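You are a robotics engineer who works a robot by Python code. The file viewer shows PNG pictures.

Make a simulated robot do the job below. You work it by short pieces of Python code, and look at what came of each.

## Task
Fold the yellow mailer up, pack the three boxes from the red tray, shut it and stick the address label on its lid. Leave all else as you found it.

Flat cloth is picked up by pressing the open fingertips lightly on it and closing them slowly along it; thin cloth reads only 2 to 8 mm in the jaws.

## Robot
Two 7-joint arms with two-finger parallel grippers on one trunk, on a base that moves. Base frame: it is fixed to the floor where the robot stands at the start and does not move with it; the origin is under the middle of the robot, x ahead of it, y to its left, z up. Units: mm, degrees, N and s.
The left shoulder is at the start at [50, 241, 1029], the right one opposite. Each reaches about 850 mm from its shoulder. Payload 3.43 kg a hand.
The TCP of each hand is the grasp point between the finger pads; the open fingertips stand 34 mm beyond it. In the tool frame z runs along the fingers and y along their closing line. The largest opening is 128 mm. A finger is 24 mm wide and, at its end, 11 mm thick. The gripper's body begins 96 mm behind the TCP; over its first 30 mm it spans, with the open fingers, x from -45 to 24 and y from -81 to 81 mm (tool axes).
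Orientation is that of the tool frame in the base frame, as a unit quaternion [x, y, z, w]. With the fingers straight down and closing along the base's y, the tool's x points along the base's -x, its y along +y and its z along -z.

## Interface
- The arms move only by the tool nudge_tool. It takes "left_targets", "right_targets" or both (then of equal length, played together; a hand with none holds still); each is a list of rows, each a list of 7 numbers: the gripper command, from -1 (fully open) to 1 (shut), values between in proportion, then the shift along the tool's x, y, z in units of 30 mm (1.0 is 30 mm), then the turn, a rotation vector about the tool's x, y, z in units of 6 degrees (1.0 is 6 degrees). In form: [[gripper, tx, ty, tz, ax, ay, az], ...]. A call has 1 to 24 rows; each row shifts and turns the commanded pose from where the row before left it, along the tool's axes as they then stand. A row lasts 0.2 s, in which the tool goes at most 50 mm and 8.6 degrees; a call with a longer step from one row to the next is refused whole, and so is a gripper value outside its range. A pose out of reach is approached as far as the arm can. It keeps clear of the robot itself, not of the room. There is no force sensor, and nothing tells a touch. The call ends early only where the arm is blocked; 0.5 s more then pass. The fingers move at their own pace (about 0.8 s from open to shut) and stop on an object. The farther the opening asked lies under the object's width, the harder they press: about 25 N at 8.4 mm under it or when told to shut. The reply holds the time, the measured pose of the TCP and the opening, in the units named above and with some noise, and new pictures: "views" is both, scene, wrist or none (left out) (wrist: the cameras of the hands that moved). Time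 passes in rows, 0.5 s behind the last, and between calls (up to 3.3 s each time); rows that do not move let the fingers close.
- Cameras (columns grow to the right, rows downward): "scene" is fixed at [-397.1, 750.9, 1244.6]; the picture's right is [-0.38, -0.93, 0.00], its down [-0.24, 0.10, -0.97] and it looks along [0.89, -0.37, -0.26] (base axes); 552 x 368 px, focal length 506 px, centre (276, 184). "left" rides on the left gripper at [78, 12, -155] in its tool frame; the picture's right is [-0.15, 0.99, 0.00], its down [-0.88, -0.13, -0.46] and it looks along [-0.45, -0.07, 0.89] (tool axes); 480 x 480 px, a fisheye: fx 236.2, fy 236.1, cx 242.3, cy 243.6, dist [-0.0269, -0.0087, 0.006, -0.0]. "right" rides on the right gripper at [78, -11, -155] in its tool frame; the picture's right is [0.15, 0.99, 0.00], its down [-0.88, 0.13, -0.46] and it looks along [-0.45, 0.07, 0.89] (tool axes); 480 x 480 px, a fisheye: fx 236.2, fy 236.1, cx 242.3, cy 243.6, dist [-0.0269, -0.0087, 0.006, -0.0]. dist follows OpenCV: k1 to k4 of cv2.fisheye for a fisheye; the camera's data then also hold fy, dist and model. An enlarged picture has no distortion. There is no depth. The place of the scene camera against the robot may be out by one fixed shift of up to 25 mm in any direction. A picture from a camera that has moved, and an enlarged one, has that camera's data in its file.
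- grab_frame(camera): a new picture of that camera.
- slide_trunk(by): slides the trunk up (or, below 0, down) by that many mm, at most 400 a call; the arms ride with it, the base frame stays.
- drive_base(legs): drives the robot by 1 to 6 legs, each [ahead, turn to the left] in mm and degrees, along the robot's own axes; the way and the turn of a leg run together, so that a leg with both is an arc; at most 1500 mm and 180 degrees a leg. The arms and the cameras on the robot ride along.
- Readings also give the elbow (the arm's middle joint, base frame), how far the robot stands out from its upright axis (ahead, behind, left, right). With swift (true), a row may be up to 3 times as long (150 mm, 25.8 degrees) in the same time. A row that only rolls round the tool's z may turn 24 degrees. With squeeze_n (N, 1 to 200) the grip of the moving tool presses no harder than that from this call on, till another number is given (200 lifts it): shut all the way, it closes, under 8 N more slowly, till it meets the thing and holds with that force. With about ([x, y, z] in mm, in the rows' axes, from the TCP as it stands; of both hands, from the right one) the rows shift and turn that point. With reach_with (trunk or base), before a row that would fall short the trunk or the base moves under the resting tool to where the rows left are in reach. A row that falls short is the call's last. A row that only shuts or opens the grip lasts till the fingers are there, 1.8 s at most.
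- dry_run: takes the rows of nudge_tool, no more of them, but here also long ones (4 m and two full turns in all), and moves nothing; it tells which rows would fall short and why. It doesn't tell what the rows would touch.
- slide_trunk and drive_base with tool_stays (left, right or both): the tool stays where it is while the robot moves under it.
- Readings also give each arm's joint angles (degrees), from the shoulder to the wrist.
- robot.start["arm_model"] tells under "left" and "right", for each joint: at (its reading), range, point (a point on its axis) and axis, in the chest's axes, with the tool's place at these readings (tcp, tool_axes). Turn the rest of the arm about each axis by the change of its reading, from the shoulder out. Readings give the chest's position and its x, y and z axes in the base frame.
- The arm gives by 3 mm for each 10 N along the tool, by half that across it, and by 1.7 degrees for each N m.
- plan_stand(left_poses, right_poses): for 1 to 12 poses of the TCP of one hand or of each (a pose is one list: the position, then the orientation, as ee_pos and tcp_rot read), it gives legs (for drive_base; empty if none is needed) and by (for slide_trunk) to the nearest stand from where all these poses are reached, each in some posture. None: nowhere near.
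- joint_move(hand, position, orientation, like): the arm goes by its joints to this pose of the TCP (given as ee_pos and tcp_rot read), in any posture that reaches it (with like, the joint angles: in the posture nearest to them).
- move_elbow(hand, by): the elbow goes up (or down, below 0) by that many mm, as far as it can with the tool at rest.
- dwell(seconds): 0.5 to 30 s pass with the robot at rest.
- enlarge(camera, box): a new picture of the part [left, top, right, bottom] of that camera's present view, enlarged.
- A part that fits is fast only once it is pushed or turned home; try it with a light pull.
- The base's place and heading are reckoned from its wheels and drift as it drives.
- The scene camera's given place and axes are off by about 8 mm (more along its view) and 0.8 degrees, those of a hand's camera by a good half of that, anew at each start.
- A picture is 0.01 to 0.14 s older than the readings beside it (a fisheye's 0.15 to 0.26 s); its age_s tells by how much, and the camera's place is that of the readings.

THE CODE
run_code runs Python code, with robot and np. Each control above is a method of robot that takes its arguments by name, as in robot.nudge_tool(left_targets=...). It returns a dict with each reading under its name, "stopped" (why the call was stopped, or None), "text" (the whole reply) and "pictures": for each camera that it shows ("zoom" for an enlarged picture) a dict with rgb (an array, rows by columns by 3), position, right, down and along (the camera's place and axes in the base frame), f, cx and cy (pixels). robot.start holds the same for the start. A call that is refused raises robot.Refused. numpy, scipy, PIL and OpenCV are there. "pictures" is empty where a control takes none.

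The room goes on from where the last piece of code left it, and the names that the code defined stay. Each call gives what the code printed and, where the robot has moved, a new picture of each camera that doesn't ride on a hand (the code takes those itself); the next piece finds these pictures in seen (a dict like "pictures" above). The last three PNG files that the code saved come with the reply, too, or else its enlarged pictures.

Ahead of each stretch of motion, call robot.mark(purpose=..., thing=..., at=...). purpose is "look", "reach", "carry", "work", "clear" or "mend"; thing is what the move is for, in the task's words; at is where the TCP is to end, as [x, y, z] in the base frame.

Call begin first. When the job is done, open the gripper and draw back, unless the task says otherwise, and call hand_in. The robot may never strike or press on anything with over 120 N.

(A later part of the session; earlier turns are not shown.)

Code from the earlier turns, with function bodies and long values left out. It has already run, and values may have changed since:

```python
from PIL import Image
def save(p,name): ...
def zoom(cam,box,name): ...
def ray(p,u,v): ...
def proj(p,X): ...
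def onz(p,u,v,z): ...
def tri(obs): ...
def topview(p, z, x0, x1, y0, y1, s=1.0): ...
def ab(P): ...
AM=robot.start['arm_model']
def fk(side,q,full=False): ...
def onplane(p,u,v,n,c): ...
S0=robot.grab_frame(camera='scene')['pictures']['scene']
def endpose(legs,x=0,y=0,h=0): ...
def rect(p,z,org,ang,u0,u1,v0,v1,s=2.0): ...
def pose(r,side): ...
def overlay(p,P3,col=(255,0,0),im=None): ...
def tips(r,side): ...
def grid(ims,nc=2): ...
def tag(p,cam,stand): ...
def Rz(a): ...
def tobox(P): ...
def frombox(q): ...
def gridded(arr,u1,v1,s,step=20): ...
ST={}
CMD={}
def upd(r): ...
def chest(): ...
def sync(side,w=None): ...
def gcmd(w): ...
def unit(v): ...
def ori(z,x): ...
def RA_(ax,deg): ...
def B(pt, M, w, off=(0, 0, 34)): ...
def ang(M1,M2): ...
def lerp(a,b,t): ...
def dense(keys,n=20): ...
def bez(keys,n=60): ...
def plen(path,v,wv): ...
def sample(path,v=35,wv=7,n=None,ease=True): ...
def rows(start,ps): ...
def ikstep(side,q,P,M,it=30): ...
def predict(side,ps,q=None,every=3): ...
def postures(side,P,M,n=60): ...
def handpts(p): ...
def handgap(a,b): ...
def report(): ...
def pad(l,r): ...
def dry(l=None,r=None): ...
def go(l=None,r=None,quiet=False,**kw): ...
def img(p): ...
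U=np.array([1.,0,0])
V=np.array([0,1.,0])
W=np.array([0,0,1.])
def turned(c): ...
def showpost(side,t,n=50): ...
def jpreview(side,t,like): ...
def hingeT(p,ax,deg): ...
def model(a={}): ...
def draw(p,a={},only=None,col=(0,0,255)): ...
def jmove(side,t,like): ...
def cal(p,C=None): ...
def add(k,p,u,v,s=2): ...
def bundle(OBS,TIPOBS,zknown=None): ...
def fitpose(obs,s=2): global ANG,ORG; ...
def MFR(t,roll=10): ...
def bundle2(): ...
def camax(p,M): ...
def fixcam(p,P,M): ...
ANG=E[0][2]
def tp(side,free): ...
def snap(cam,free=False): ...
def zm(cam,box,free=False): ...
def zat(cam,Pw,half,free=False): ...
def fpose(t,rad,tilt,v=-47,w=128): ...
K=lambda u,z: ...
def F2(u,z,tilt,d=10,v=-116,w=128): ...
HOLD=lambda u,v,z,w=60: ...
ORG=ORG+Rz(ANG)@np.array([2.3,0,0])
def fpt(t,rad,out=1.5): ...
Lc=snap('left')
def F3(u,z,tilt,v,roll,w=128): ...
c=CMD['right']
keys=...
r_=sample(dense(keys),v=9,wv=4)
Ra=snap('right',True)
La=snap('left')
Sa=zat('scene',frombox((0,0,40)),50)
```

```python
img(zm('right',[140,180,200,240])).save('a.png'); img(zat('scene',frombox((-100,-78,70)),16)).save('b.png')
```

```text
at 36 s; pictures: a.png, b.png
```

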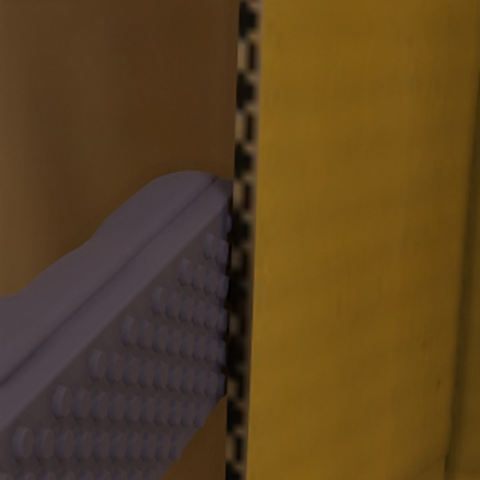

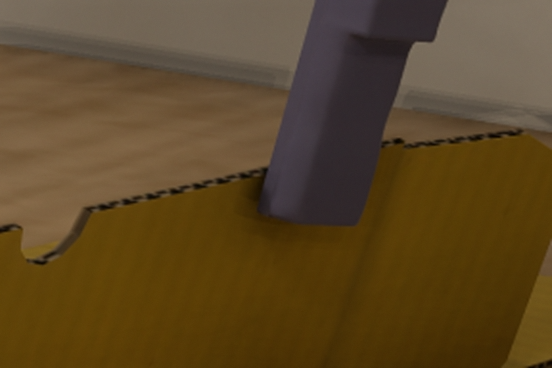

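```python
go(r=sample(dense([CMD['right'],F3(-135,55,8,-78,10)]),v=12))
snap('right'); Ra=snap('right',True); La=snap('left')
Sa=zat('scene',frombox((0,0,40)),50); draw(Sa,{'F':60},['F','eFL','eFR']).resize((1104,736),Image.BICUBIC).save('c.png'); draw(Ra,{'F':60},['F','eFL','eFR']).resize((960,960),Image.BICUBIC).save('a.png')
```

```text
left tcp box [24.48 17.02 37.17] off [ 1.21 -0.08  6.93] rot off [-0.42 -0.31  0.2 ] w 59.7 q [ 46  15 -46  84  67 -82 -45] elbow ab [ 522.   96. 1018.]
right tcp box [-77.1  -84.04  96.67] off [-0.74  1.36 -0.26] rot off [-0.07  0.14 -0.04] w 128.0 q [  60   43  -62  123 -110   95  -19] elbow ab [ 345. -626. 1101.]
t 37.6 chest [227.6, -49.4, 1219.9]
at 38 s; pictures: scene, c.png, a.png
```

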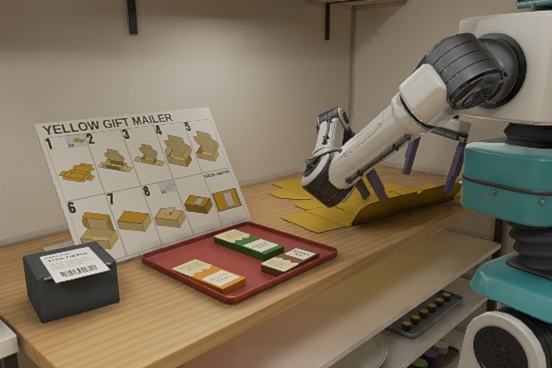

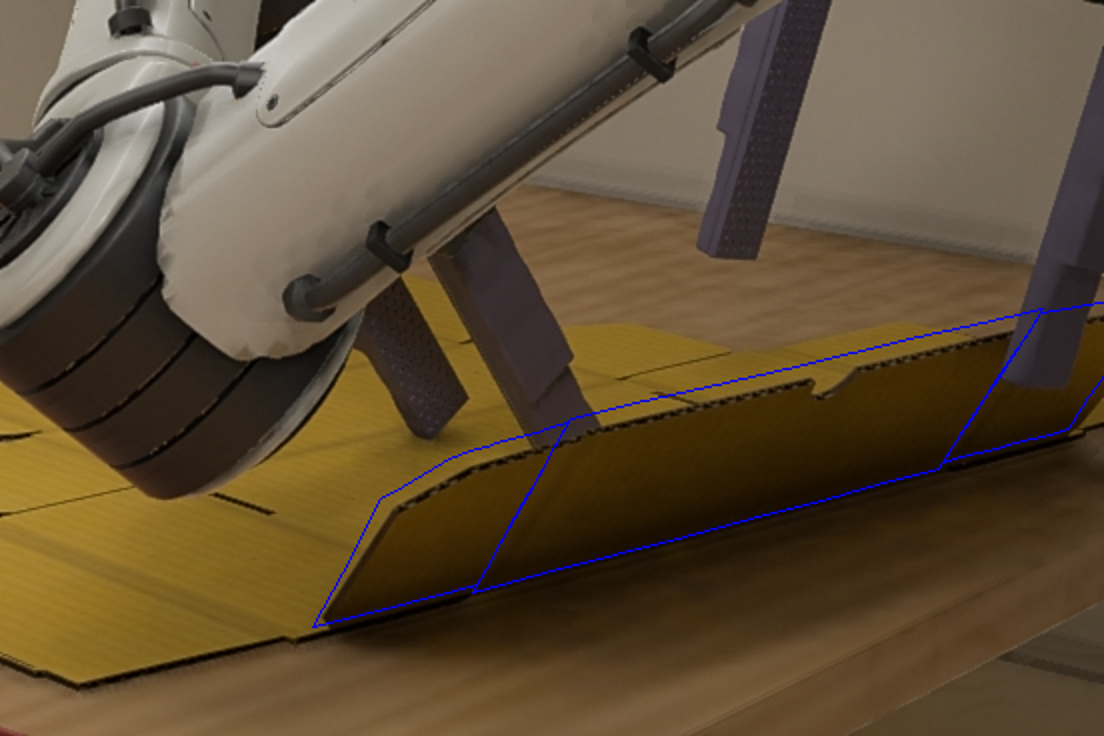

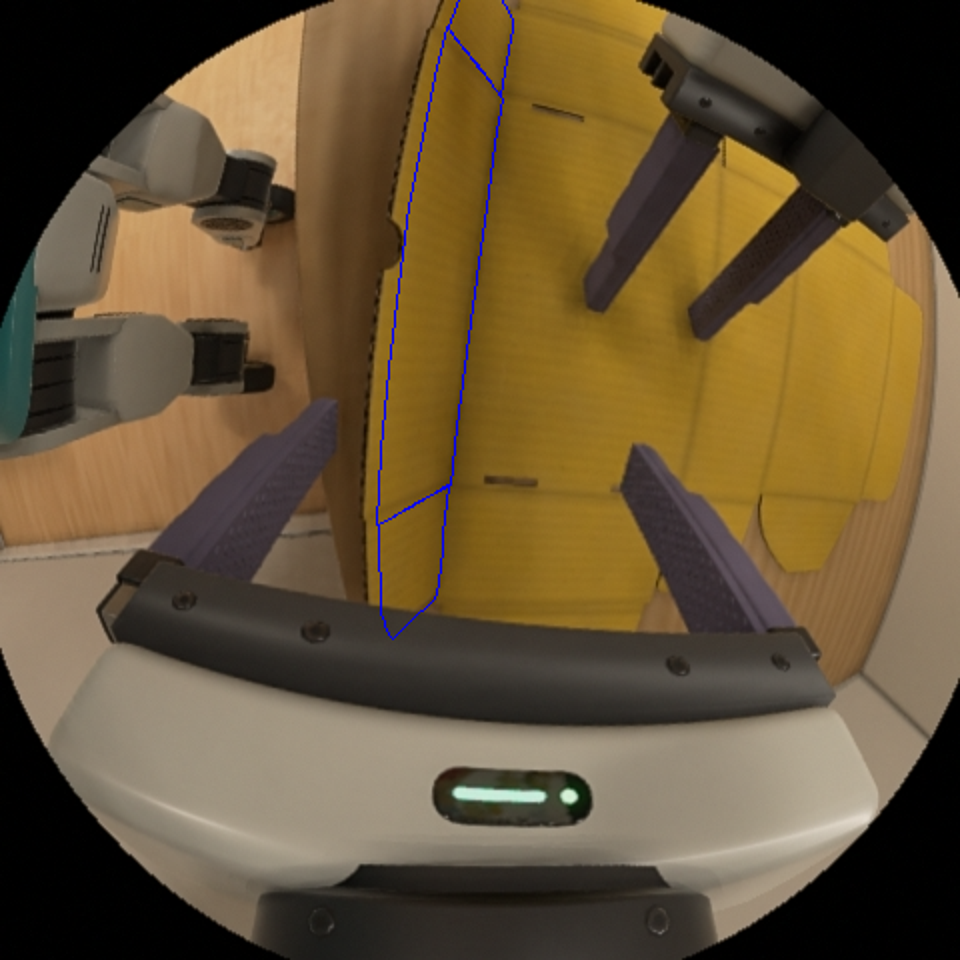

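```python
def fitang(name,idx,obs,a={},rng=(-10,200)):
    best=[]
    for t in np.arange(rng[0],rng[1],0.5):
        b=dict(a); b[name]=t; m=model(b)
        best.append((sum(np.linalg.norm(proj(p,frombox(m[k][i]))[0]-[u/2,v/2])/p['f']*400 for (k,i),(p,u,v) in zip(idx,obs)),t))
    return min(best)
print(fitang('F',[('eFL',2),('eFL',3)],[(Sa,396,512),(Sa,470,471)]))
print(tobox(tri([(Sa,815/2,382/2),(Ra,391/2,213/2)])[0]),tobox(tri([(Sa,857/2,371/2),(Ra,384/2,268/2)])[0]))
```

```text
(np.float64(0.6781618363870596), np.float64(54.5))
[-123.94   13.82   66.36] [-122.87   -9.67   65.94]
at 38 s; pictures: none, as the robot has not moved
```

```python
robot.mark(purpose='work',thing='front wall of the yellow mailer',at=list(map(float,F3(*fpt(150,66),6,-70,10)[0])))
ths=[58,70,84,98,110,120,129,137,144,149,152]
r_=[F3(-124,55,8,-77,10)]+[F3(*fpt(t,66),6,-72,10) for t in ths]
c=CMD['left']; l_=[(c[0],c[1],w) for w in [60,60,60,60,60,45,30,20,20,20,20,20]]
dry(l_,r_); go(l_,r_)
Sa=zat('scene',frombox((0,0,40)),50); draw(Sa,{'F':150},['F','eFL','eFR']).resize((1104,736),Image.BICUBIC).save('a.png')
Ra=snap('right'); draw(Ra,{'F':150}).resize((960,960),Image.BICUBIC).save('b.png')
go(r=sample(dense([F3(*fpt(t,66),6,-72,10) for t in (152,135,120,105,90,78,66)]),v=22))
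Sb=zat('scene',frombox((0,0,40)),50); draw(Sb,{'F':90},['F','eFL','eFR']).resize((1104,736),Image.BICUBIC).save('c.png')
```

```text
dry: 12 rows; every row is in reach | hand gap 59
left tcp box [21.23 17.21 38.97] off [-2.04  0.12  8.73] rot off [-0.48 -0.22  0.18] w 21.0 q [ 45  15 -46  84  67 -81 -44] elbow ab [ 519.   96. 1015.]
right tcp box [ 39.   -79.4   80.57] off [-2.16 -0.36  6.87] rot off [0.28 1.03 0.05] w 128.0 q [  65   31  -64   91 -109   92  -37] elbow ab [ 396. -582. 1111.]
t 40.3 chest [225.5, -47.7, 1218.9]
left tcp box [21.45 17.26 38.97] off [-1.83  0.17  8.73] rot off [-0.4  -0.15  0.16] w 21.1 q [ 45  15 -46  84  67 -82 -44] elbow ab [ 521.   98. 1015.]
right tcp box [-44.67 -78.86 100.77] off [-0.05  0.17 -0.31] rot off [ 0.14 -0.08 -0.06] w 128.0 q [  62   38  -62  114 -108   96  -24] elbow ab [ 362. -613. 1107.]
t 42.9 chest [226.0, -49.2, 1217.9]
at 43 s; pictures: scene, a.png, b.png, c.png
```

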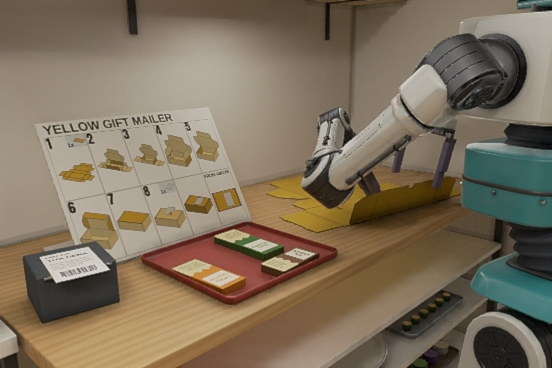

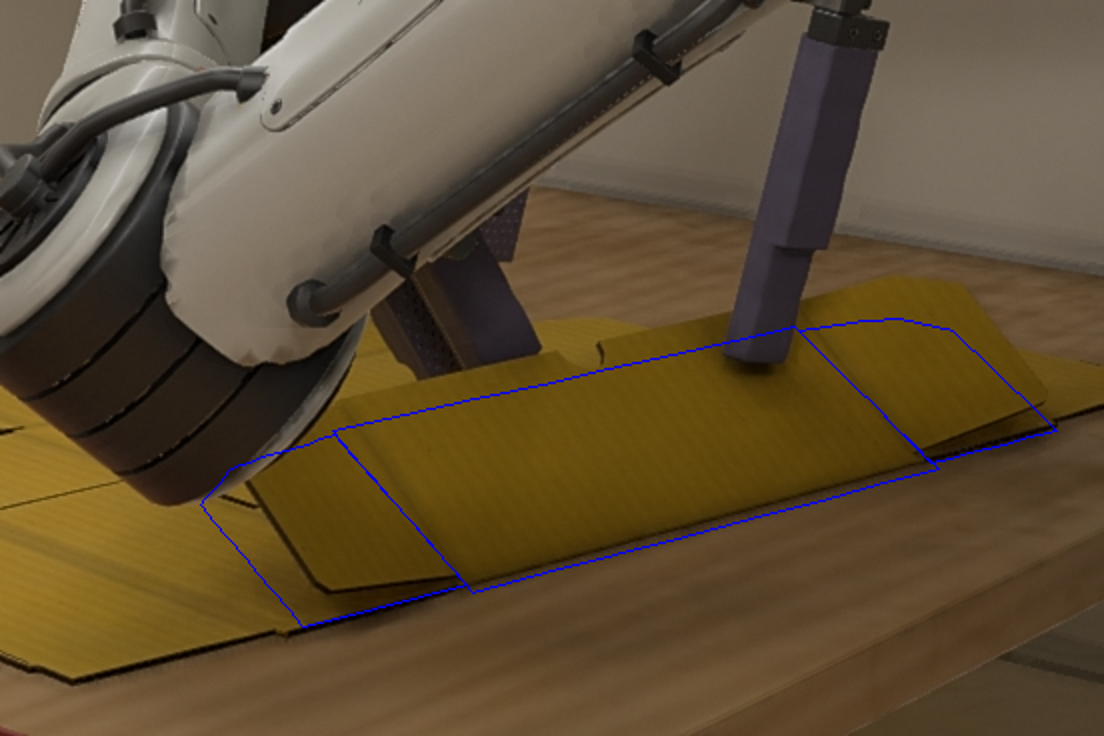

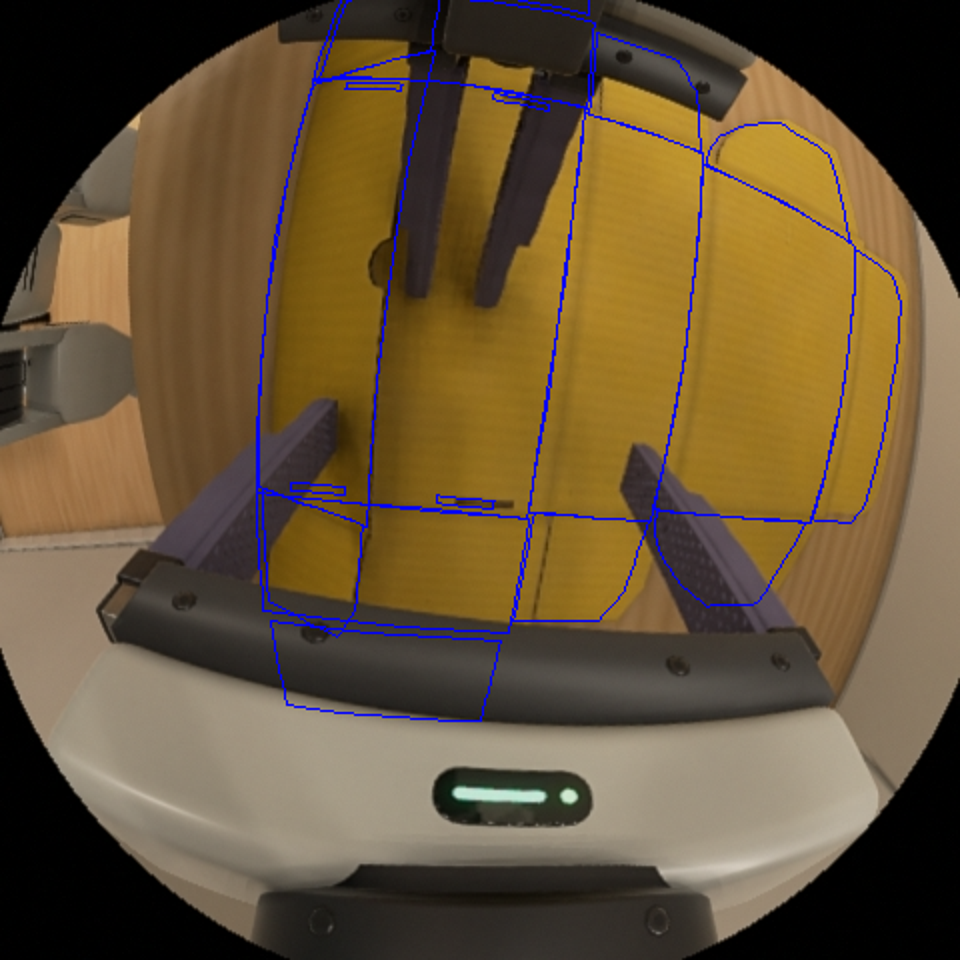

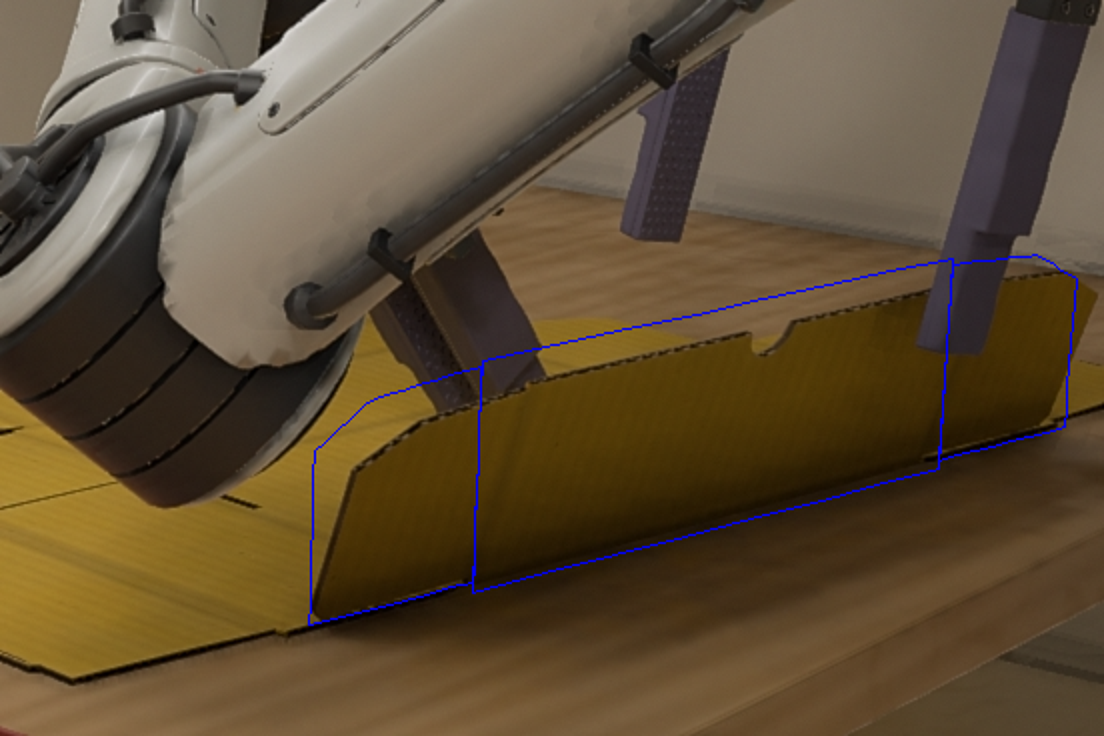

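```python
Sover=Sa
Rb=zm('right',[130,20,400,330],True); img(Rb).resize((960,960),Image.BICUBIC).save('a.png')
Lb=snap('left'); img(Lb).resize((960,960),Image.BICUBIC).save('b.png')
```

```text
at 43 s; pictures: a.png, b.png
```

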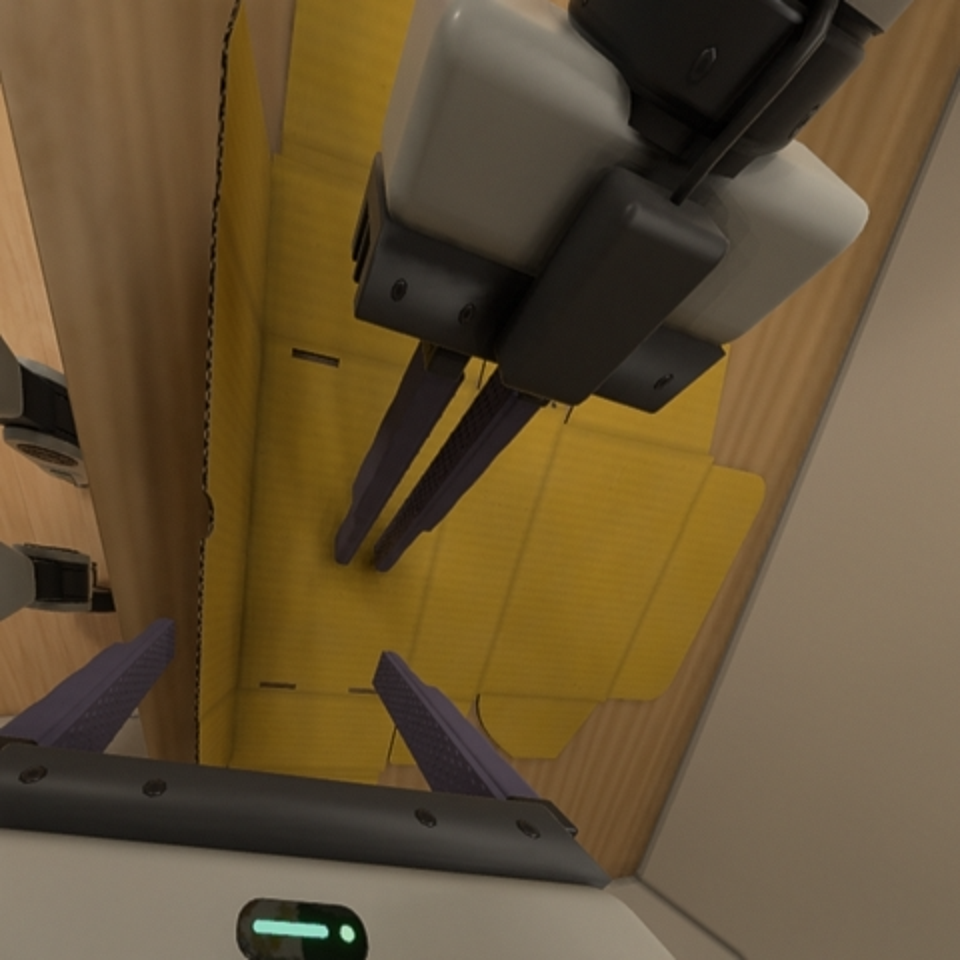

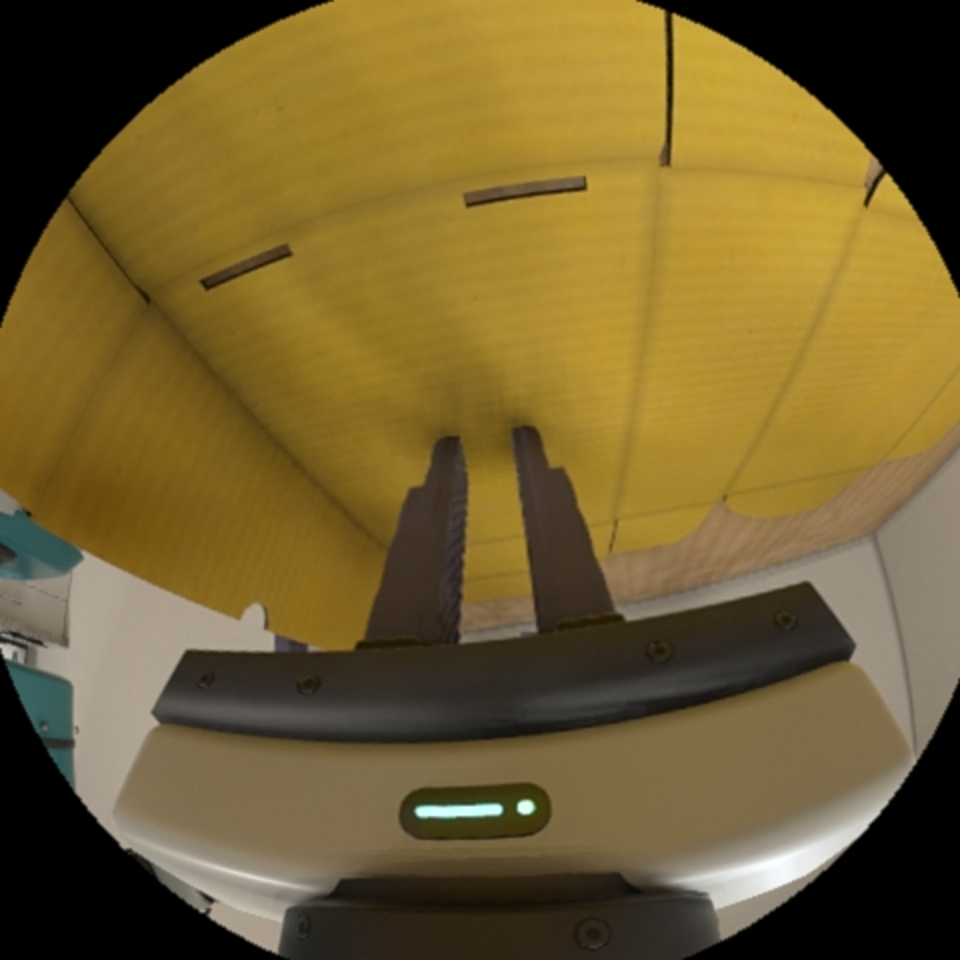

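```python
fitpose([('L1',Rb,316,358),('R1',Rb,277,685),('L1',Lb,246,267),('L2',Lb,525,191)])
nl=tobox(tri([(Sb,752/2,333/2),(Rb,203/2,490/2),(Lb,241/2,618/2)])[0]); nr=tobox(tri([(Sb,794/2,322/2),(Rb,203/2,539/2),(Lb,267/2,628/2)])[0])
for n in(nl,nr): print(n,np.degrees(np.arctan2(n[2]-1.5,-76.5-n[0])))
for t in (128,132,136,140):
    a=np.radians(t); print(t,proj(Sover,[frombox((-76.5-78*np.cos(a)-1.5*np.sin(a),v,1.5+78*np.sin(a)-1.5*np.cos(a))) for v in(11,-11)]).ravel()*2)
draw(Sb,{'F':73},['F','eFL','eFR','OL','IL']).resize((1104,736),Image.BICUBIC).save('c.png')
```

```text
pose [706.09  17.43 862.  ] 15.268874154242752 ab [ 645.81 -285.99  862.  ] res [-0.78 -0.95 -0.09 -0.41  0.16  0.6   0.71  0.75]
[-101.77   11.23   75.52] 71.1531945274086
[-101.58  -11.04   75.43] 71.2592441506396
128 [585.11 324.38 627.39 314.92]
132 [575.51 331.47 617.75 321.97]
136 [566.48 339.44 608.67 329.89]
140 [558.03 348.24 600.18 338.64]
at 43 s; pictures: c.png
```

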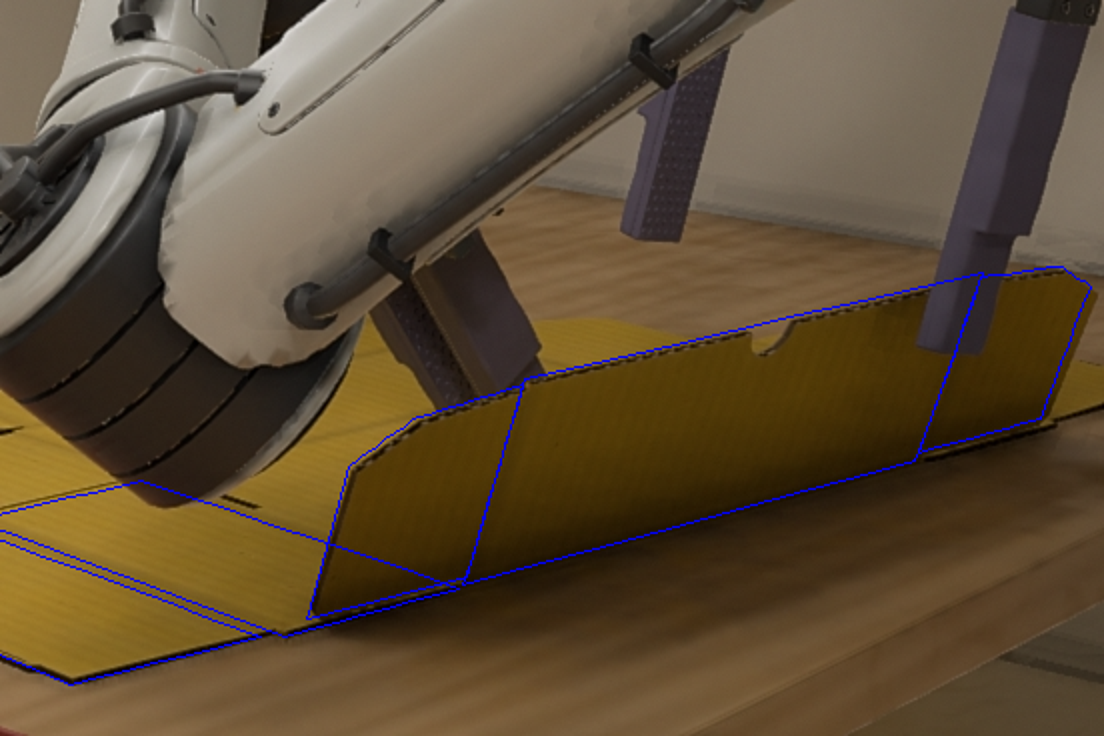

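```python
def wallax(th_,front=True):
    a=np.radians(th_); s=-1 if front else 1
    r=np.array([s*np.cos(a),0,np.sin(a)]); n=np.array([-s*np.sin(a),0,np.cos(a)]); return np.array([s*76.5,0,1.5]),r,n
def earc(eps,r=48,hs=12,hn=5.5):
    a=np.radians(eps); o=1.5+hs*abs(np.sin(a))+hn*abs(np.cos(a))
    return r*np.cos(a)+o*np.sin(a), r*np.sin(a)-o*np.cos(a)
def RW(nc,v,r,w,th_=71,roll=10,tilt=None):
    # right hand; the inner finger's centre at wall coordinates (nc,v,r)
    h,rr,nn=wallax(th_); M=RA_(V,-(90-th_ if tilt is None else tilt))@RA_(U,roll)@ori(-W,V)
    return B(h+rr*r+nn*nc+V*v,M,w,(0,w/2+5.5,34))
s0,n0=earc(0)
appr=bez([CMD['right'],RW(70,-100,135,90),RW(-25,-166,150,60),RW(-16,-166,90,60),RW(-12,-166,40,60)])
sweep=[RW(-12,-166,40,60)]+[RW(earc(e)[1],-118-earc(e)[0],40,60) for e in(0,20,40,60,80,100,120,135)]
r_=sample(appr,v=28)+sample(dense(sweep),v=18)
dry(r=r_); predict('right',r_)
print([np.round(tobox(p[0]+p[1]@np.array([0,p[2]/2+5,34]))) for p in r_[:11]])
showpost('right',sweep[0])
```

```text
dry: 18 rows; right hand would fall short: row 6, 7 (row 6: joint 4 at its end (1 is at the shoulder); short by 24.0 mm and 1.0 degrees; another posture of the arm reaches the last pose; with reach_with the robot looks for a place from which the rows are in reach) | hand gap 91
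right 0 [  62   40  -61  118 -108   96  -22] err 0 elbow ab [ 356. -619. 1111.] wrist [ 528. -389. 1200.]
right 3 [  60   55  -55  138 -107   95  -18] err 0 elbow ab [ 294. -662. 1131.] wrist [ 433. -413. 1225.]
right 5 [  67   70  -68  144 -106   81  -22] err 16 elbow ab [ 231. -691. 1177.] wrist [ 399. -443. 1210.]
right 6 [  78   75  -86  144 -110   72  -23] err 18 elbow ab [ 212. -696. 1199.] wrist [ 393. -456. 1186.]
right 7 [  80   75  -95  144 -117   67  -21] err 7 elbow ab [ 209. -696. 1199.] wrist [ 387. -457. 1160.]
right 9 [  76   74  -98  142 -123   64  -20] err 0 elbow ab [ 216. -695. 1191.] wrist [ 391. -457. 1134.]
right 12 [  80   68  -95  135 -117   66  -22] err 0 elbow ab [ 248. -689. 1192.] wrist [ 432. -456. 1148.]
right 15 [  80   57  -94  132 -118   70  -15] err 0 elbow ab [ 304. -670. 1186.] wrist [ 457. -414. 1154.]
right 17 [  80   53  -94  132 -119   71  -11] err 0 elbow ab [ 320. -662. 1182.] wrist [ 456. -395. 1152.]
[array([  5., -78.,  87.]), array([-18., -88., 105.]), array([ -42., -101.,  117.]), array([ -67., -116.,  123.]), array([ -92., -132.,  122.]), array([-111., -149.,  110.]), array([-118., -161.,   87.]), array([-112., -165.,   62.]), array([-105., -166.,   44.]), array([-101., -166.,   35.]), array([ -92., -166.,   38.])]
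   [   0   21   -3  142   33 -115  114] [ 176. -501.  929.]
   [   3   39  -11  142   44 -103  129] [ 168. -583.  977.]
   [ 16  62 -31 142  53 -85 145] [ 180. -662. 1072.]
   [ 74  74 -95 142  57 -65 160] [ 214. -694. 1187.]
   [  91   72 -113  142   57  -60  163] [ 224. -695. 1212.]
   [ 106   69 -130  142   56  -55  167] [ 236. -692. 1240.]
   [-66 113  41 142  56 -52 170] [ 245. -688. 1260.]
   [   0   21   -3  142 -147  115  -66] [ 176. -501.  929.]
   [   2   36  -10  142 -137  105  -53] [ 168. -571.  968.]
   [  30   69  -47  142 -125   77  -29] [ 191. -680. 1115.]
   [  78   74  -99  142 -123   64  -20] [ 216. -695. 1193.]
   [ 118   64 -144  142 -125   49   -8] [ 252. -684. 1273.]
   [ -55  121   27  142 -126   44   -3] [ 266. -674. 1302.]
   [ -43  146    8  142 -147   25   31] [ 328. -597. 1393.]
at 43 s; pictures: scene
```

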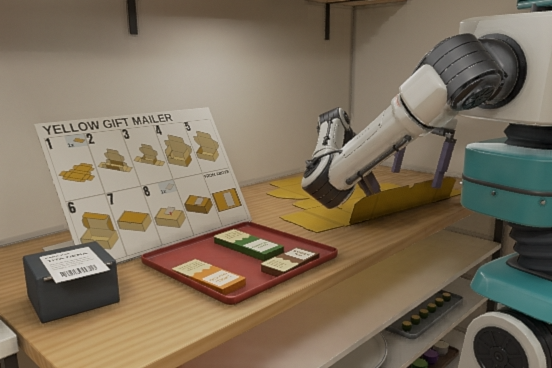

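```python
Sw=zm('scene',[320,130,410,190]); img(Sw).resize((1104,736),Image.BICUBIC).save('a.png')
Rw=zm('right',[385,300,445,360],True); Lw=zm('left',[405,240,465,300]); grid([img(Rw),img(Lw)]).save('b.png')
def lowelbow(side,q,P,M,dz=-400):
    # follow the null space so that the elbow sinks, up to the joint limits
    q,e,pts=ikstep(side,q,P,M); rg=np.array(AM[side]['range']); z0=pts[3][2]
    for _ in range(200):
        p,m,ps,axs=fk(side,q,True)
        J=np.array([np.concatenate([np.cross(a,p-o)/300,a]) for a,o in zip(axs,ps)]).T
        nl=np.linalg.svd(J)[2][-1]; g=(fk(side,q+nl*.1,True)[2][3][2]-ps[3][2])*np.sign(dz)
        if abs(g)<0.01: break
        q2=q+nl*np.sign(g)*1.0
        if (q2>rg[:,1]-1).any() or (q2<rg[:,0]+1).any(): break
        q,e,pts=ikstep(side,q2,P,M)
        if abs(pts[3][2]-z0)>abs(dz): break
    return q,e,pts
q,e,pts=lowelbow('right',ST['right_joint angles'],*CMD['right'][:2]); print(q,ab(pts[3]))
def RW(nc,v,r,w,th_=75,roll=6,tilt=8):
    h,rr,nn=wallax(th_); M=RA_(V,-tilt)@RA_(U,roll)@ori(-W,V)
    return B(h+rr*r+nn*nc+V*v,M,w,(0,w/2+5.5,34))
appr=bez([CMD['right'],RW(60,-100,120,90),RW(-20,-166,125,50),RW(-20,-166,85,50),RW(-18,-166,40,50)])
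sweep=[RW(-18,-166,40,50)]+[RW(earc(e)[1],-118-earc(e)[0],40,50) for e in(0,20,40,60,80,100,120,135)]
r_=sample(appr,v=28)+sample(dense(sweep),v=18)
predict('right',r_,q,2)
print([np.round(tobox(p[0]+p[1]@np.array([0,p[2]/2+5,34]))) for p in r_[:11]])
```

```text
[  44.48   25.88  -38.89  113.75 -122.67  113.75  -32.41] [ 357.82 -554.38 1026.38]
right 0 [  45   27  -39  116 -121  115  -31] err 0 elbow ab [ 357. -561. 1032.] wrist [ 535. -388. 1201.]
right 2 [  49   36  -41  126 -112  115  -25] err 0 elbow ab [ 341. -600. 1060.] wrist [ 493. -401. 1226.]
right 4 [  44   45  -36  134 -108  114  -25] err 0 elbow ab [ 298. -631. 1066.] wrist [ 450. -425. 1224.]
right 6 [  34   53  -35  136 -113  106  -31] err 0 elbow ab [ 249. -648. 1064.] wrist [ 436. -445. 1183.]
right 8 [  31   53  -37  134 -118  101  -33] err 0 elbow ab [ 240. -646. 1057.] wrist [ 443. -447. 1156.]
right 10 [  35   50  -38  129 -117  103  -36] err 0 elbow ab [ 257. -641. 1056.] wrist [ 466. -452. 1163.]
right 12 [  40   45  -40  123 -118  105  -36] err 0 elbow ab [ 287. -627. 1052.] wrist [ 495. -444. 1170.]
right 14 [  43   39  -43  120 -120  107  -34] err 0 elbow ab [ 316. -607. 1046.] wrist [ 514. -419. 1174.]
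right 16 [  44   35  -45  120 -122  109  -31] err 0 elbow ab [ 333. -591. 1040.] wrist [ 515. -392. 1173.]
right 17 [  44   34  -46  120 -122  109  -30] err 0 elbow ab [ 335. -588. 1039.] wrist [ 514. -387. 1172.]
[array([  4., -79.,  85.]), array([-20., -91.,  99.]), array([ -45., -106.,  108.]), array([ -70., -123.,  110.]), array([ -94., -142.,  105.]), array([-110., -158.,   88.]), array([-112., -165.,   63.]), array([-107., -166.,   44.]), array([-105., -166.,   35.]), array([ -96., -166.,   38.]), array([ -81., -167.,   42.])]
at 43 s; pictures: a.png, b.png
```

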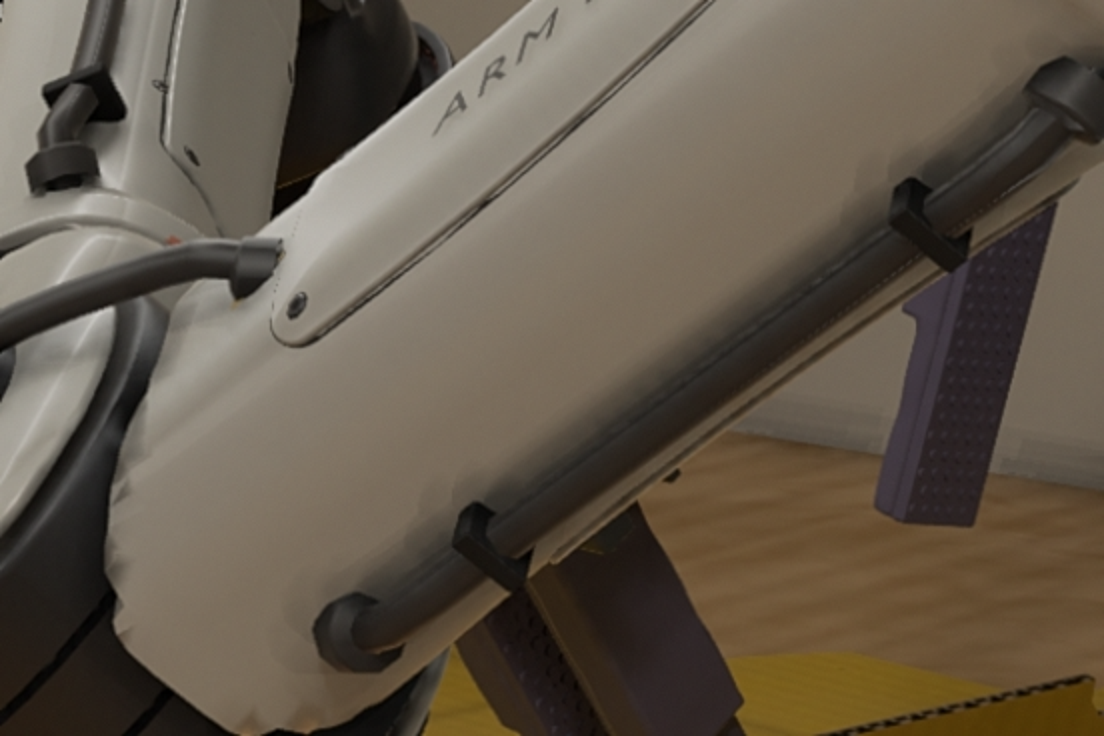

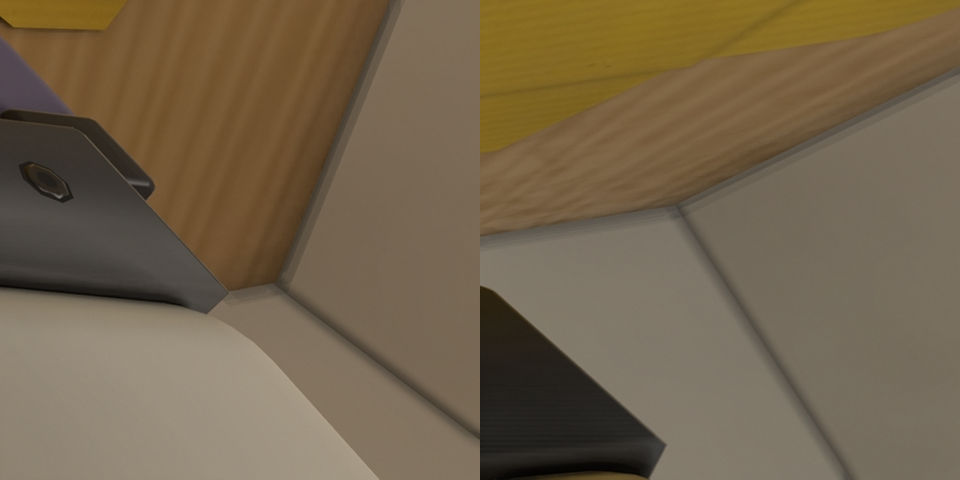

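```python
print('room corner',ab(tri([(Rw,276,282),(Lw,195,207),(cal(S0),351,160.5)])[0]))
def RO(nc,v,r,w=128,th_=71,roll=8,tilt=6):
    # right hand; the outer finger's tip centre at wall coordinates
    h,rr,nn=wallax(th_); M=RA_(V,-tilt)@RA_(U,roll)@ori(-W,V)
    return B(h+rr*r+nn*nc+V*v,M,w,(0,-w/2-5.5,34))
sweep=[RO(earc(e)[1]-(8 if e<30 else 0),-118-earc(e)[0],22) for e in(0,20,40,60,80,100,120,140,155)]+[RO(19,-118+44,22)]
appr=bez([CMD['right'],RO(-32,-140,50),RO(-30,-166,26),sweep[0]])
r_=sample(appr+dense(sweep)[1:],v=18)
dry(r=r_); predict('right',r_,q,2)
print([np.round(tobox(p[0]+p[1]@np.array([0,-p[2]/2-5,34]))) for p in r_])
```

```text
room corner [1053.25 -717.39  860.03]
dry: 17 rows; every row is in reach | hand gap 69
right 0 [  44   27  -38  114 -122  113  -34] err 0 elbow ab [ 352. -560. 1026.] wrist [ 544. -395. 1189.]
right 2 [  42   32  -37  114 -122  111  -38] err 0 elbow ab [ 332. -579. 1027.] wrist [ 540. -423. 1177.]
right 4 [  39   36  -35  113 -121  108  -43] err 0 elbow ab [ 313. -595. 1030.] wrist [ 540. -451. 1163.]
right 6 [  39   38  -35  108 -122  105  -49] err 0 elbow ab [ 306. -602. 1033.] wrist [ 552. -476. 1150.]
right 8 [  44   35  -36  101 -122  106  -52] err 0 elbow ab [ 332. -593. 1041.] wrist [ 584. -480. 1160.]
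right 10 [  48   30  -38   95 -124  106  -52] err 0 elbow ab [ 359. -576. 1048.] wrist [ 611. -465. 1168.]
right 12 [  51   26  -40   93 -125  107  -50] err 0 elbow ab [ 377. -557. 1049.] wrist [ 624. -434. 1171.]
right 14 [  49   23  -42   96 -127  107  -46] err 0 elbow ab [ 381. -544. 1041.] wrist [ 615. -403. 1166.]
right 16 [  48   23  -42   99 -127  108  -43] err 0 elbow ab [ 375. -542. 1033.] wrist [ 602. -392. 1161.]
[array([-121.,  -77.,   58.]), array([-121.,  -94.,   52.]), array([-120., -110.,   46.]), array([-119., -126.,   39.]), array([-116., -142.,   32.]), array([-111., -156.,   24.]), array([-100., -166.,   17.]), array([ -84., -167.,   22.]), array([ -68., -164.,   28.]), array([ -54., -157.,   32.]), array([ -44., -144.,   36.]), array([ -38., -129.,   38.]), array([ -37., -113.,   38.]), array([-41., -97.,  37.]), array([-50., -83.,  34.]), array([-60., -76.,  30.]), array([-65., -74.,  29.])]
at 43 s; pictures: scene
```

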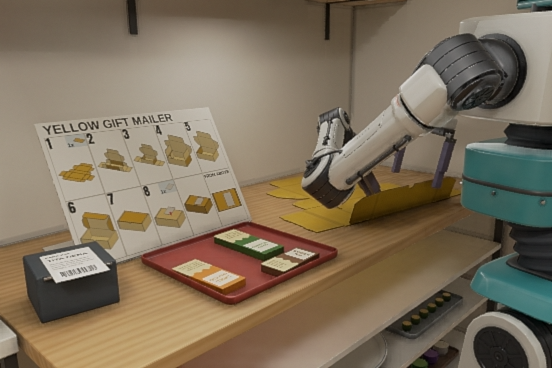

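```python
robot.mark(purpose='work',thing='front right ear of the yellow mailer',at=list(map(float,r_[-1][0])))
r=robot.move_elbow(hand='right',by=-78); upd(r); print(r['stopped'],[t for t in r['text'].split('\n') if t.split(':')[0] not in r]); report()
if ab(ST['right_elbow'])[1]>-580:
    go(r=r_)
    Ra=snap('right'); draw(Ra,{'F':65,'eFR':160},['F','eFR','base']).resize((960,960),Image.BICUBIC).save('a.png')
    Sa=zat('scene',frombox((0,-60,40)),50); draw(Sa,{'F':65,'eFR':160},['F','eFL','eFR']).resize((1104,736),Image.BICUBIC).save('b.png')
```

```text
None []
left tcp box [12.24 18.19 38.97] off [-1.82  0.21  8.73] rot off [-0.4  -0.14  0.16] w 21.1 q [ 45  15 -46  84  67 -82 -44] elbow ab [ 521.   98. 1015.]
right tcp box [-55.51 -76.2  100.57] off [ 0.35  0.48 -0.51] rot off [ 0.23 -0.02 -0.05] w 128.0 q [  46   28  -41  114 -121  112  -31] elbow ab [ 357. -564. 1035.]
t 44.0 chest [226.0, -49.2, 1218.4]
left tcp box [14.11 17.47 38.17] off [ 0.05 -0.51  7.93] rot off [-0.49 -0.21  0.18] w 20.7 q [ 45  15 -46  84  67 -82 -44] elbow ab [ 520.   97. 1016.]
right tcp box [  0.26 -79.61  69.87] off [ 0.36 -0.88  0.63] rot off [-0.08 -0.23  0.11] w 127.9 q [  56   30  -54   99 -118   99  -38] elbow ab [ 380. -571. 1070.]
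t 47.8 chest [226.2, -49.3, 1217.5]
at 48 s; pictures: scene, a.png, b.png
```

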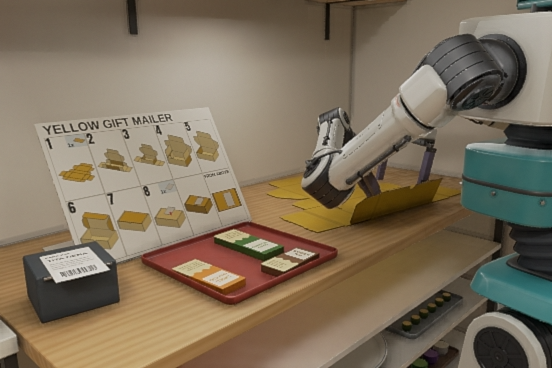

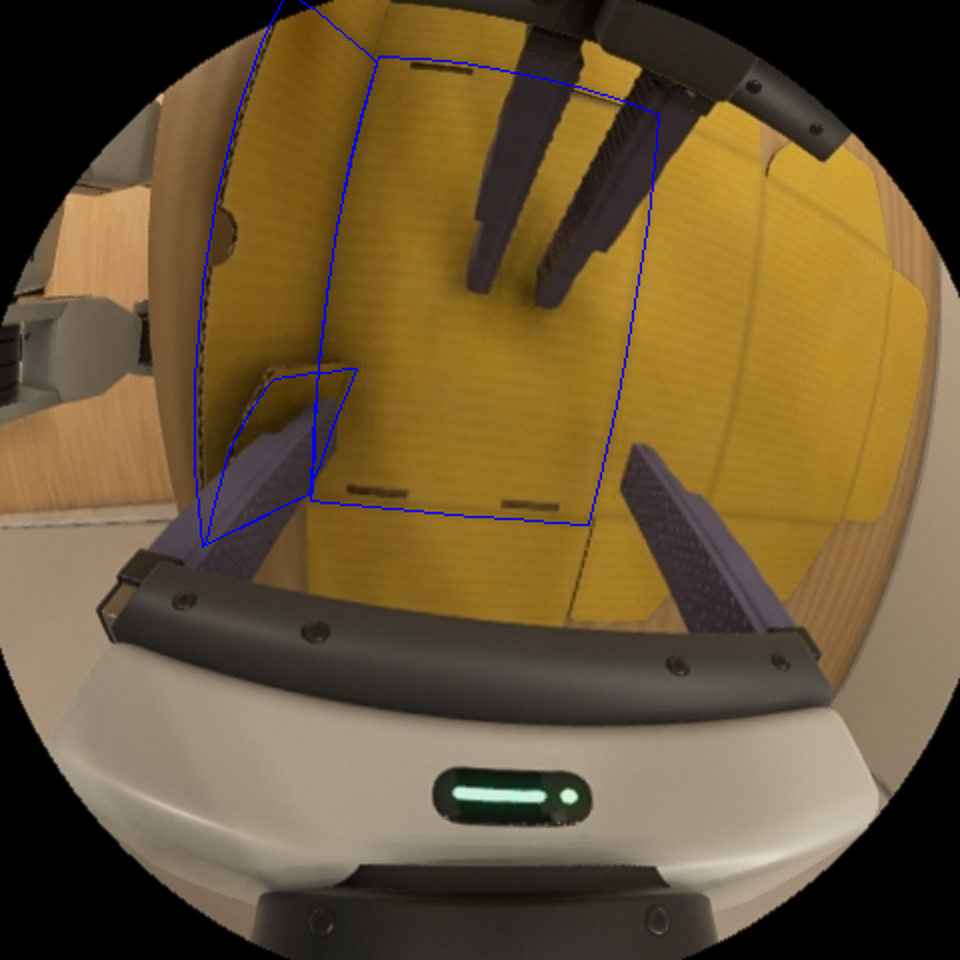

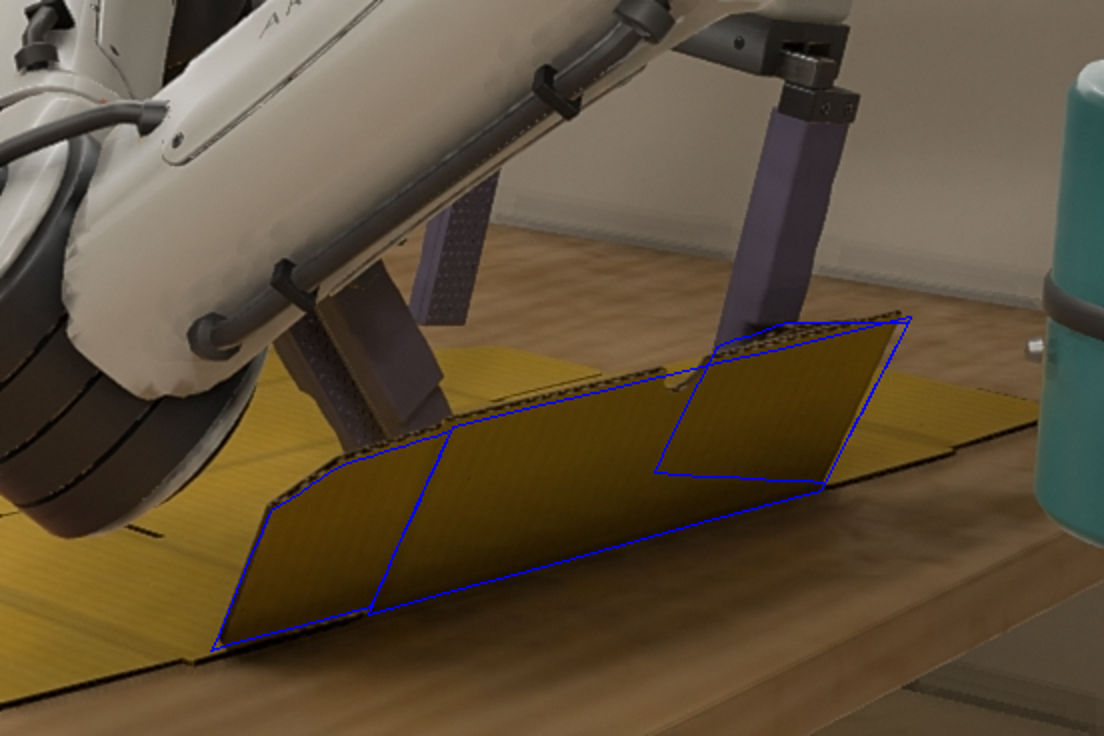

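```python
AM['right']['range'][5]=[-100,100]; AM['left']['range'][5]=[-100,100]
def elb(t,name=''):
    q,e,pts=ikstep('right',ST['right_joint angles'],t[0],t[1],200); q,e,pts=lowelbow('right',q,t[0],t[1]); print(name,np.round(q),round(e),'elbow',np.round(ab(pts[3])),'wrist',np.round(ab(pts[5])))
def PIN(th_,v=-35,r=20,w=0,roll=15,n=0):
    h,rr,nn=wallax(th_); M=RA_(V,-(90-th_))@RA_(U,roll)@ori(-W,V)
    return B(h+rr*r+nn*n+V*v,M,w)
def futureposes():
    for t in(62,71,82,90): elb(PIN(t),'pinch %d'%t)
    elb(PIN(82,r=90),'above pinch')
    elb(B((112,-170,40),RA_(V,-22)@RA_(U,8)@ori(-W,V),0),'BR')
    elb(B((0,-120,75),RA_(U,10)@ori(-W,V),80),'top press')
    elb(B((0,-120,130),RA_(U,10)@ori(-W,V),80),'above top press')
futureposes()
k=(ORG.copy(),ANG)
ORG=np.array([617,-7,862.]); ANG=25.3; print('pulled and squared'); futureposes()
keep=dict(ST); ST['chest position']=[226-78,-49-17,1218]; print('base 80 back'); futureposes(); ST.update(keep)
ORG,ANG=k
```

```text
pinch 62 [  11.   21.  -34.  135. -160.   99.  -48.] 0 elbow [ 229. -502.  933.] wrist [ 422. -353. 1108.]
pinch 71 [  28.   30.  -43.  129. -140.   99.  -34.] 0 elbow [ 288. -558.  982.] wrist [ 462. -360. 1126.]
pinch 82 [  40.   31.  -48.  119. -124.   99.  -30.] 0 elbow [ 329. -573. 1018.] wrist [ 514. -369. 1139.]
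pinch 90 [  47.   31.  -52.  111. -114.   99.  -30.] 0 elbow [ 351. -575. 1040.] wrist [ 552. -376. 1141.]
above pinch [  55.   35.  -53.  123. -110.  100.  -20.] 0 elbow [ 361. -598. 1078.] wrist [ 504. -367. 1208.]
BR [  40.   18.  -18.   90. -149.   99.  -73.] 0 elbow [ 360. -520. 1002.] wrist [ 621. -492. 1147.]
top press [  65.   37.  -57.   95. -103.  100.  -42.] 0 elbow [ 374. -607. 1117.] wrist [ 617. -450. 1200.]
above top press [ 76.  39. -64.  95. -93. 100. -39.] 0 elbow [ 383. -617. 1167.] wrist [ 617. -450. 1255.]
pulled and squared
pinch 62 [ 111.   33. -147.  144. -159.   45.   33.] 28 elbow [ 391. -600. 1299.] wrist [ 373. -376. 1100.]
pinch 71 [  33.   49.  -57.  144. -133.   87.  -28.] 0 elbow [ 256. -632. 1042.] wrist [ 387. -375. 1126.]
pinch 82 [  34.   40.  -48.  135. -121.   99.  -32.] 0 elbow [ 283. -602. 1019.] wrist [ 439. -375. 1139.]
pinch 90 [  42.   39.  -53.  127. -110.   99.  -30.] 0 elbow [ 313. -605. 1040.] wrist [ 478. -375. 1141.]
above pinch [  51.   43.  -51.  139. -105.  100.  -21.] 0 elbow [ 324. -624. 1077.] wrist [ 429. -375. 1208.]
BR [  35.   28.  -25.  105. -136.   99.  -70.] 0 elbow [ 318. -561. 1000.] wrist [ 567. -478. 1147.]
top press [ 62.  44. -58. 111. -98. 100. -42.] 0 elbow [ 342. -632. 1116.] wrist [ 555. -437. 1200.]
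above top press [ 75.  46. -64. 111. -88. 100. -39.] 0 elbow [ 352. -640. 1166.] wrist [ 555. -437. 1255.]
base 80 back
pinch 62 [   6.   20.  -22.  135. -151.   99.  -66.] 0 elbow [ 129. -477.  928.] wrist [ 347. -375. 1108.]
pinch 71 [  23.   31.  -34.  129. -135.   99.  -50.] 0 elbow [ 188. -542.  974.] wrist [ 387. -375. 1126.]
pinch 82 [  39.   34.  -45.  118. -119.   99.  -43.] 0 elbow [ 239. -566. 1021.] wrist [ 439. -375. 1139.]
pinch 90 [  48.   34.  -52.  110. -109.   99.  -41.] 0 elbow [ 269. -570. 1049.] wrist [ 478. -375. 1141.]
above pinch [  53.   38.  -50.  123. -106.  100.  -33.] 0 elbow [ 267. -592. 1078.] wrist [ 430. -375. 1208.]
BR [  42.   13.  -15.   83. -150.   99.  -87.] 0 elbow [ 300. -482. 1007.] wrist [ 567. -478. 1147.]
top press [  67.   36.  -59.   90. -101.  100.  -54.] 0 elbow [ 304. -585. 1125.] wrist [ 555. -437. 1200.]
above top press [ 78.  37. -67.  90. -91. 100. -51.] 0 elbow [ 311. -594. 1175.] wrist [ 555. -437. 1255.]
at 48 s; pictures: none, as the robot has not moved
```

```python
def LS(nc,v,r,w=0,th_=80,roll=-8,tilt=10,front=True):
    h,rr,nn=wallax(th_,front); M=RA_(V,-tilt)@RA_(U,roll)@ori(-W,V)
    return B(h+rr*r+nn*nc+V*v,M,w)
rp=bez([CMD['right'],RO(45,-72,70),RO(45,-68,135,100),PIN(80,v=-50,r=135,w=60),PIN(80,r=125,w=50,n=-8),PIN(80,r=60,w=46,n=-8)])+dense([PIN(80,r=60,w=46,n=-8),PIN(80,r=20,w=40,n=-5)])[1:]
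r_=sample(rp,v=26)
lp=bez([CMD['left'],HOLD(14,15,70,0),LS(50,90,150),LS(-50,166,150),LS(-38,166,90),LS(-34,166,36)])
l_=[CMD['left']]*3+sample(lp,v=32)
n=max(len(l_),len(r_)); r_=r_+[r_[-1]]*(n-len(r_))
dry(l_,r_); predict('right',r_); predict('left',l_,every=5)
print([np.round(tobox(p[0]+p[1]@np.array([0,-p[2]/2-5,34]))) for p in r_]); print([np.round(tobox(p[0]+p[1]@np.array([0,0,34]))) for p in l_])
```

```text
dry: 15 rows; every row is in reach | hand gap 73
right 0 [  58   29  -55   99 -116  100  -37] err 0 elbow ab [ 385. -575. 1080.] wrist [ 603. -391. 1174.]
right 3 [  68   34  -60  108 -104  100  -27] err 0 elbow ab [ 389. -599. 1129.] wrist [ 570. -384. 1236.]
right 6 [  64   39  -58  125 -104   97  -17] err 0 elbow ab [ 365. -616. 1118.] wrist [ 496. -371. 1233.]
right 9 [  56   40  -64  125 -115   89  -19] err 0 elbow ab [ 344. -615. 1085.] wrist [ 493. -365. 1162.]
right 12 [  53   40  -66  122 -118   86  -21] err 0 elbow ab [ 339. -613. 1076.] wrist [ 499. -367. 1136.]
right 14 [  53   40  -66  122 -118   86  -21] err 0 elbow ab [ 339. -613. 1076.] wrist [ 499. -367. 1136.]
left 0 [ 45  15 -46  83  66 -81 -45] err 0 elbow ab [ 519.   97. 1014.] wrist [ 693. -139. 1083.]
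left 5 [ 50  19 -46  98  65 -93 -30] err 0 elbow ab [ 536.  114. 1037.] wrist [ 656. -129. 1167.]
left 10 [  68   38  -64  130   76 -100   -3] err 0 elbow ab [ 559.  202. 1132.] wrist [ 530.  -79. 1235.]
left 14 [ 58  45 -71 133  62 -92  -7] err 0 elbow ab [ 527.  239. 1101.] wrist [ 521.  -57. 1153.]
[array([-64., -73.,  42.]), array([-65., -72.,  66.]), array([-71., -69.,  88.]), array([-82., -65., 105.]), array([-96., -60., 116.]), array([-111.,  -52.,  119.]), array([-124.,  -44.,  110.]), array([-128.,  -38.,   89.]), array([-125.,  -35.,   65.]), array([-118.,  -35.,   42.]), array([-112.,  -35.,   24.]), array([-110.,  -35.,   16.]), array([-110.,  -35.,   16.]), array([-110.,  -35.,   16.]), array([-110.,  -35.,   16.])]
[array([13., -1.,  2.]), array([13., -1.,  2.]), array([13., -1.,  2.]), array([12.,  2., 19.]), array([ 4., 13., 47.]), array([-9., 28., 70.]), array([-25.,  47.,  90.]), array([-44.,  68., 104.]), array([-65.,  90., 115.]), array([-86., 113., 119.]), array([-108.,  136.,  114.]), array([-123.,  156.,   94.]), array([-124.,  165.,   65.]), array([-119.,  166.,   42.]), array([-116.,  166.,   31.])]
at 48 s; pictures: scene
```

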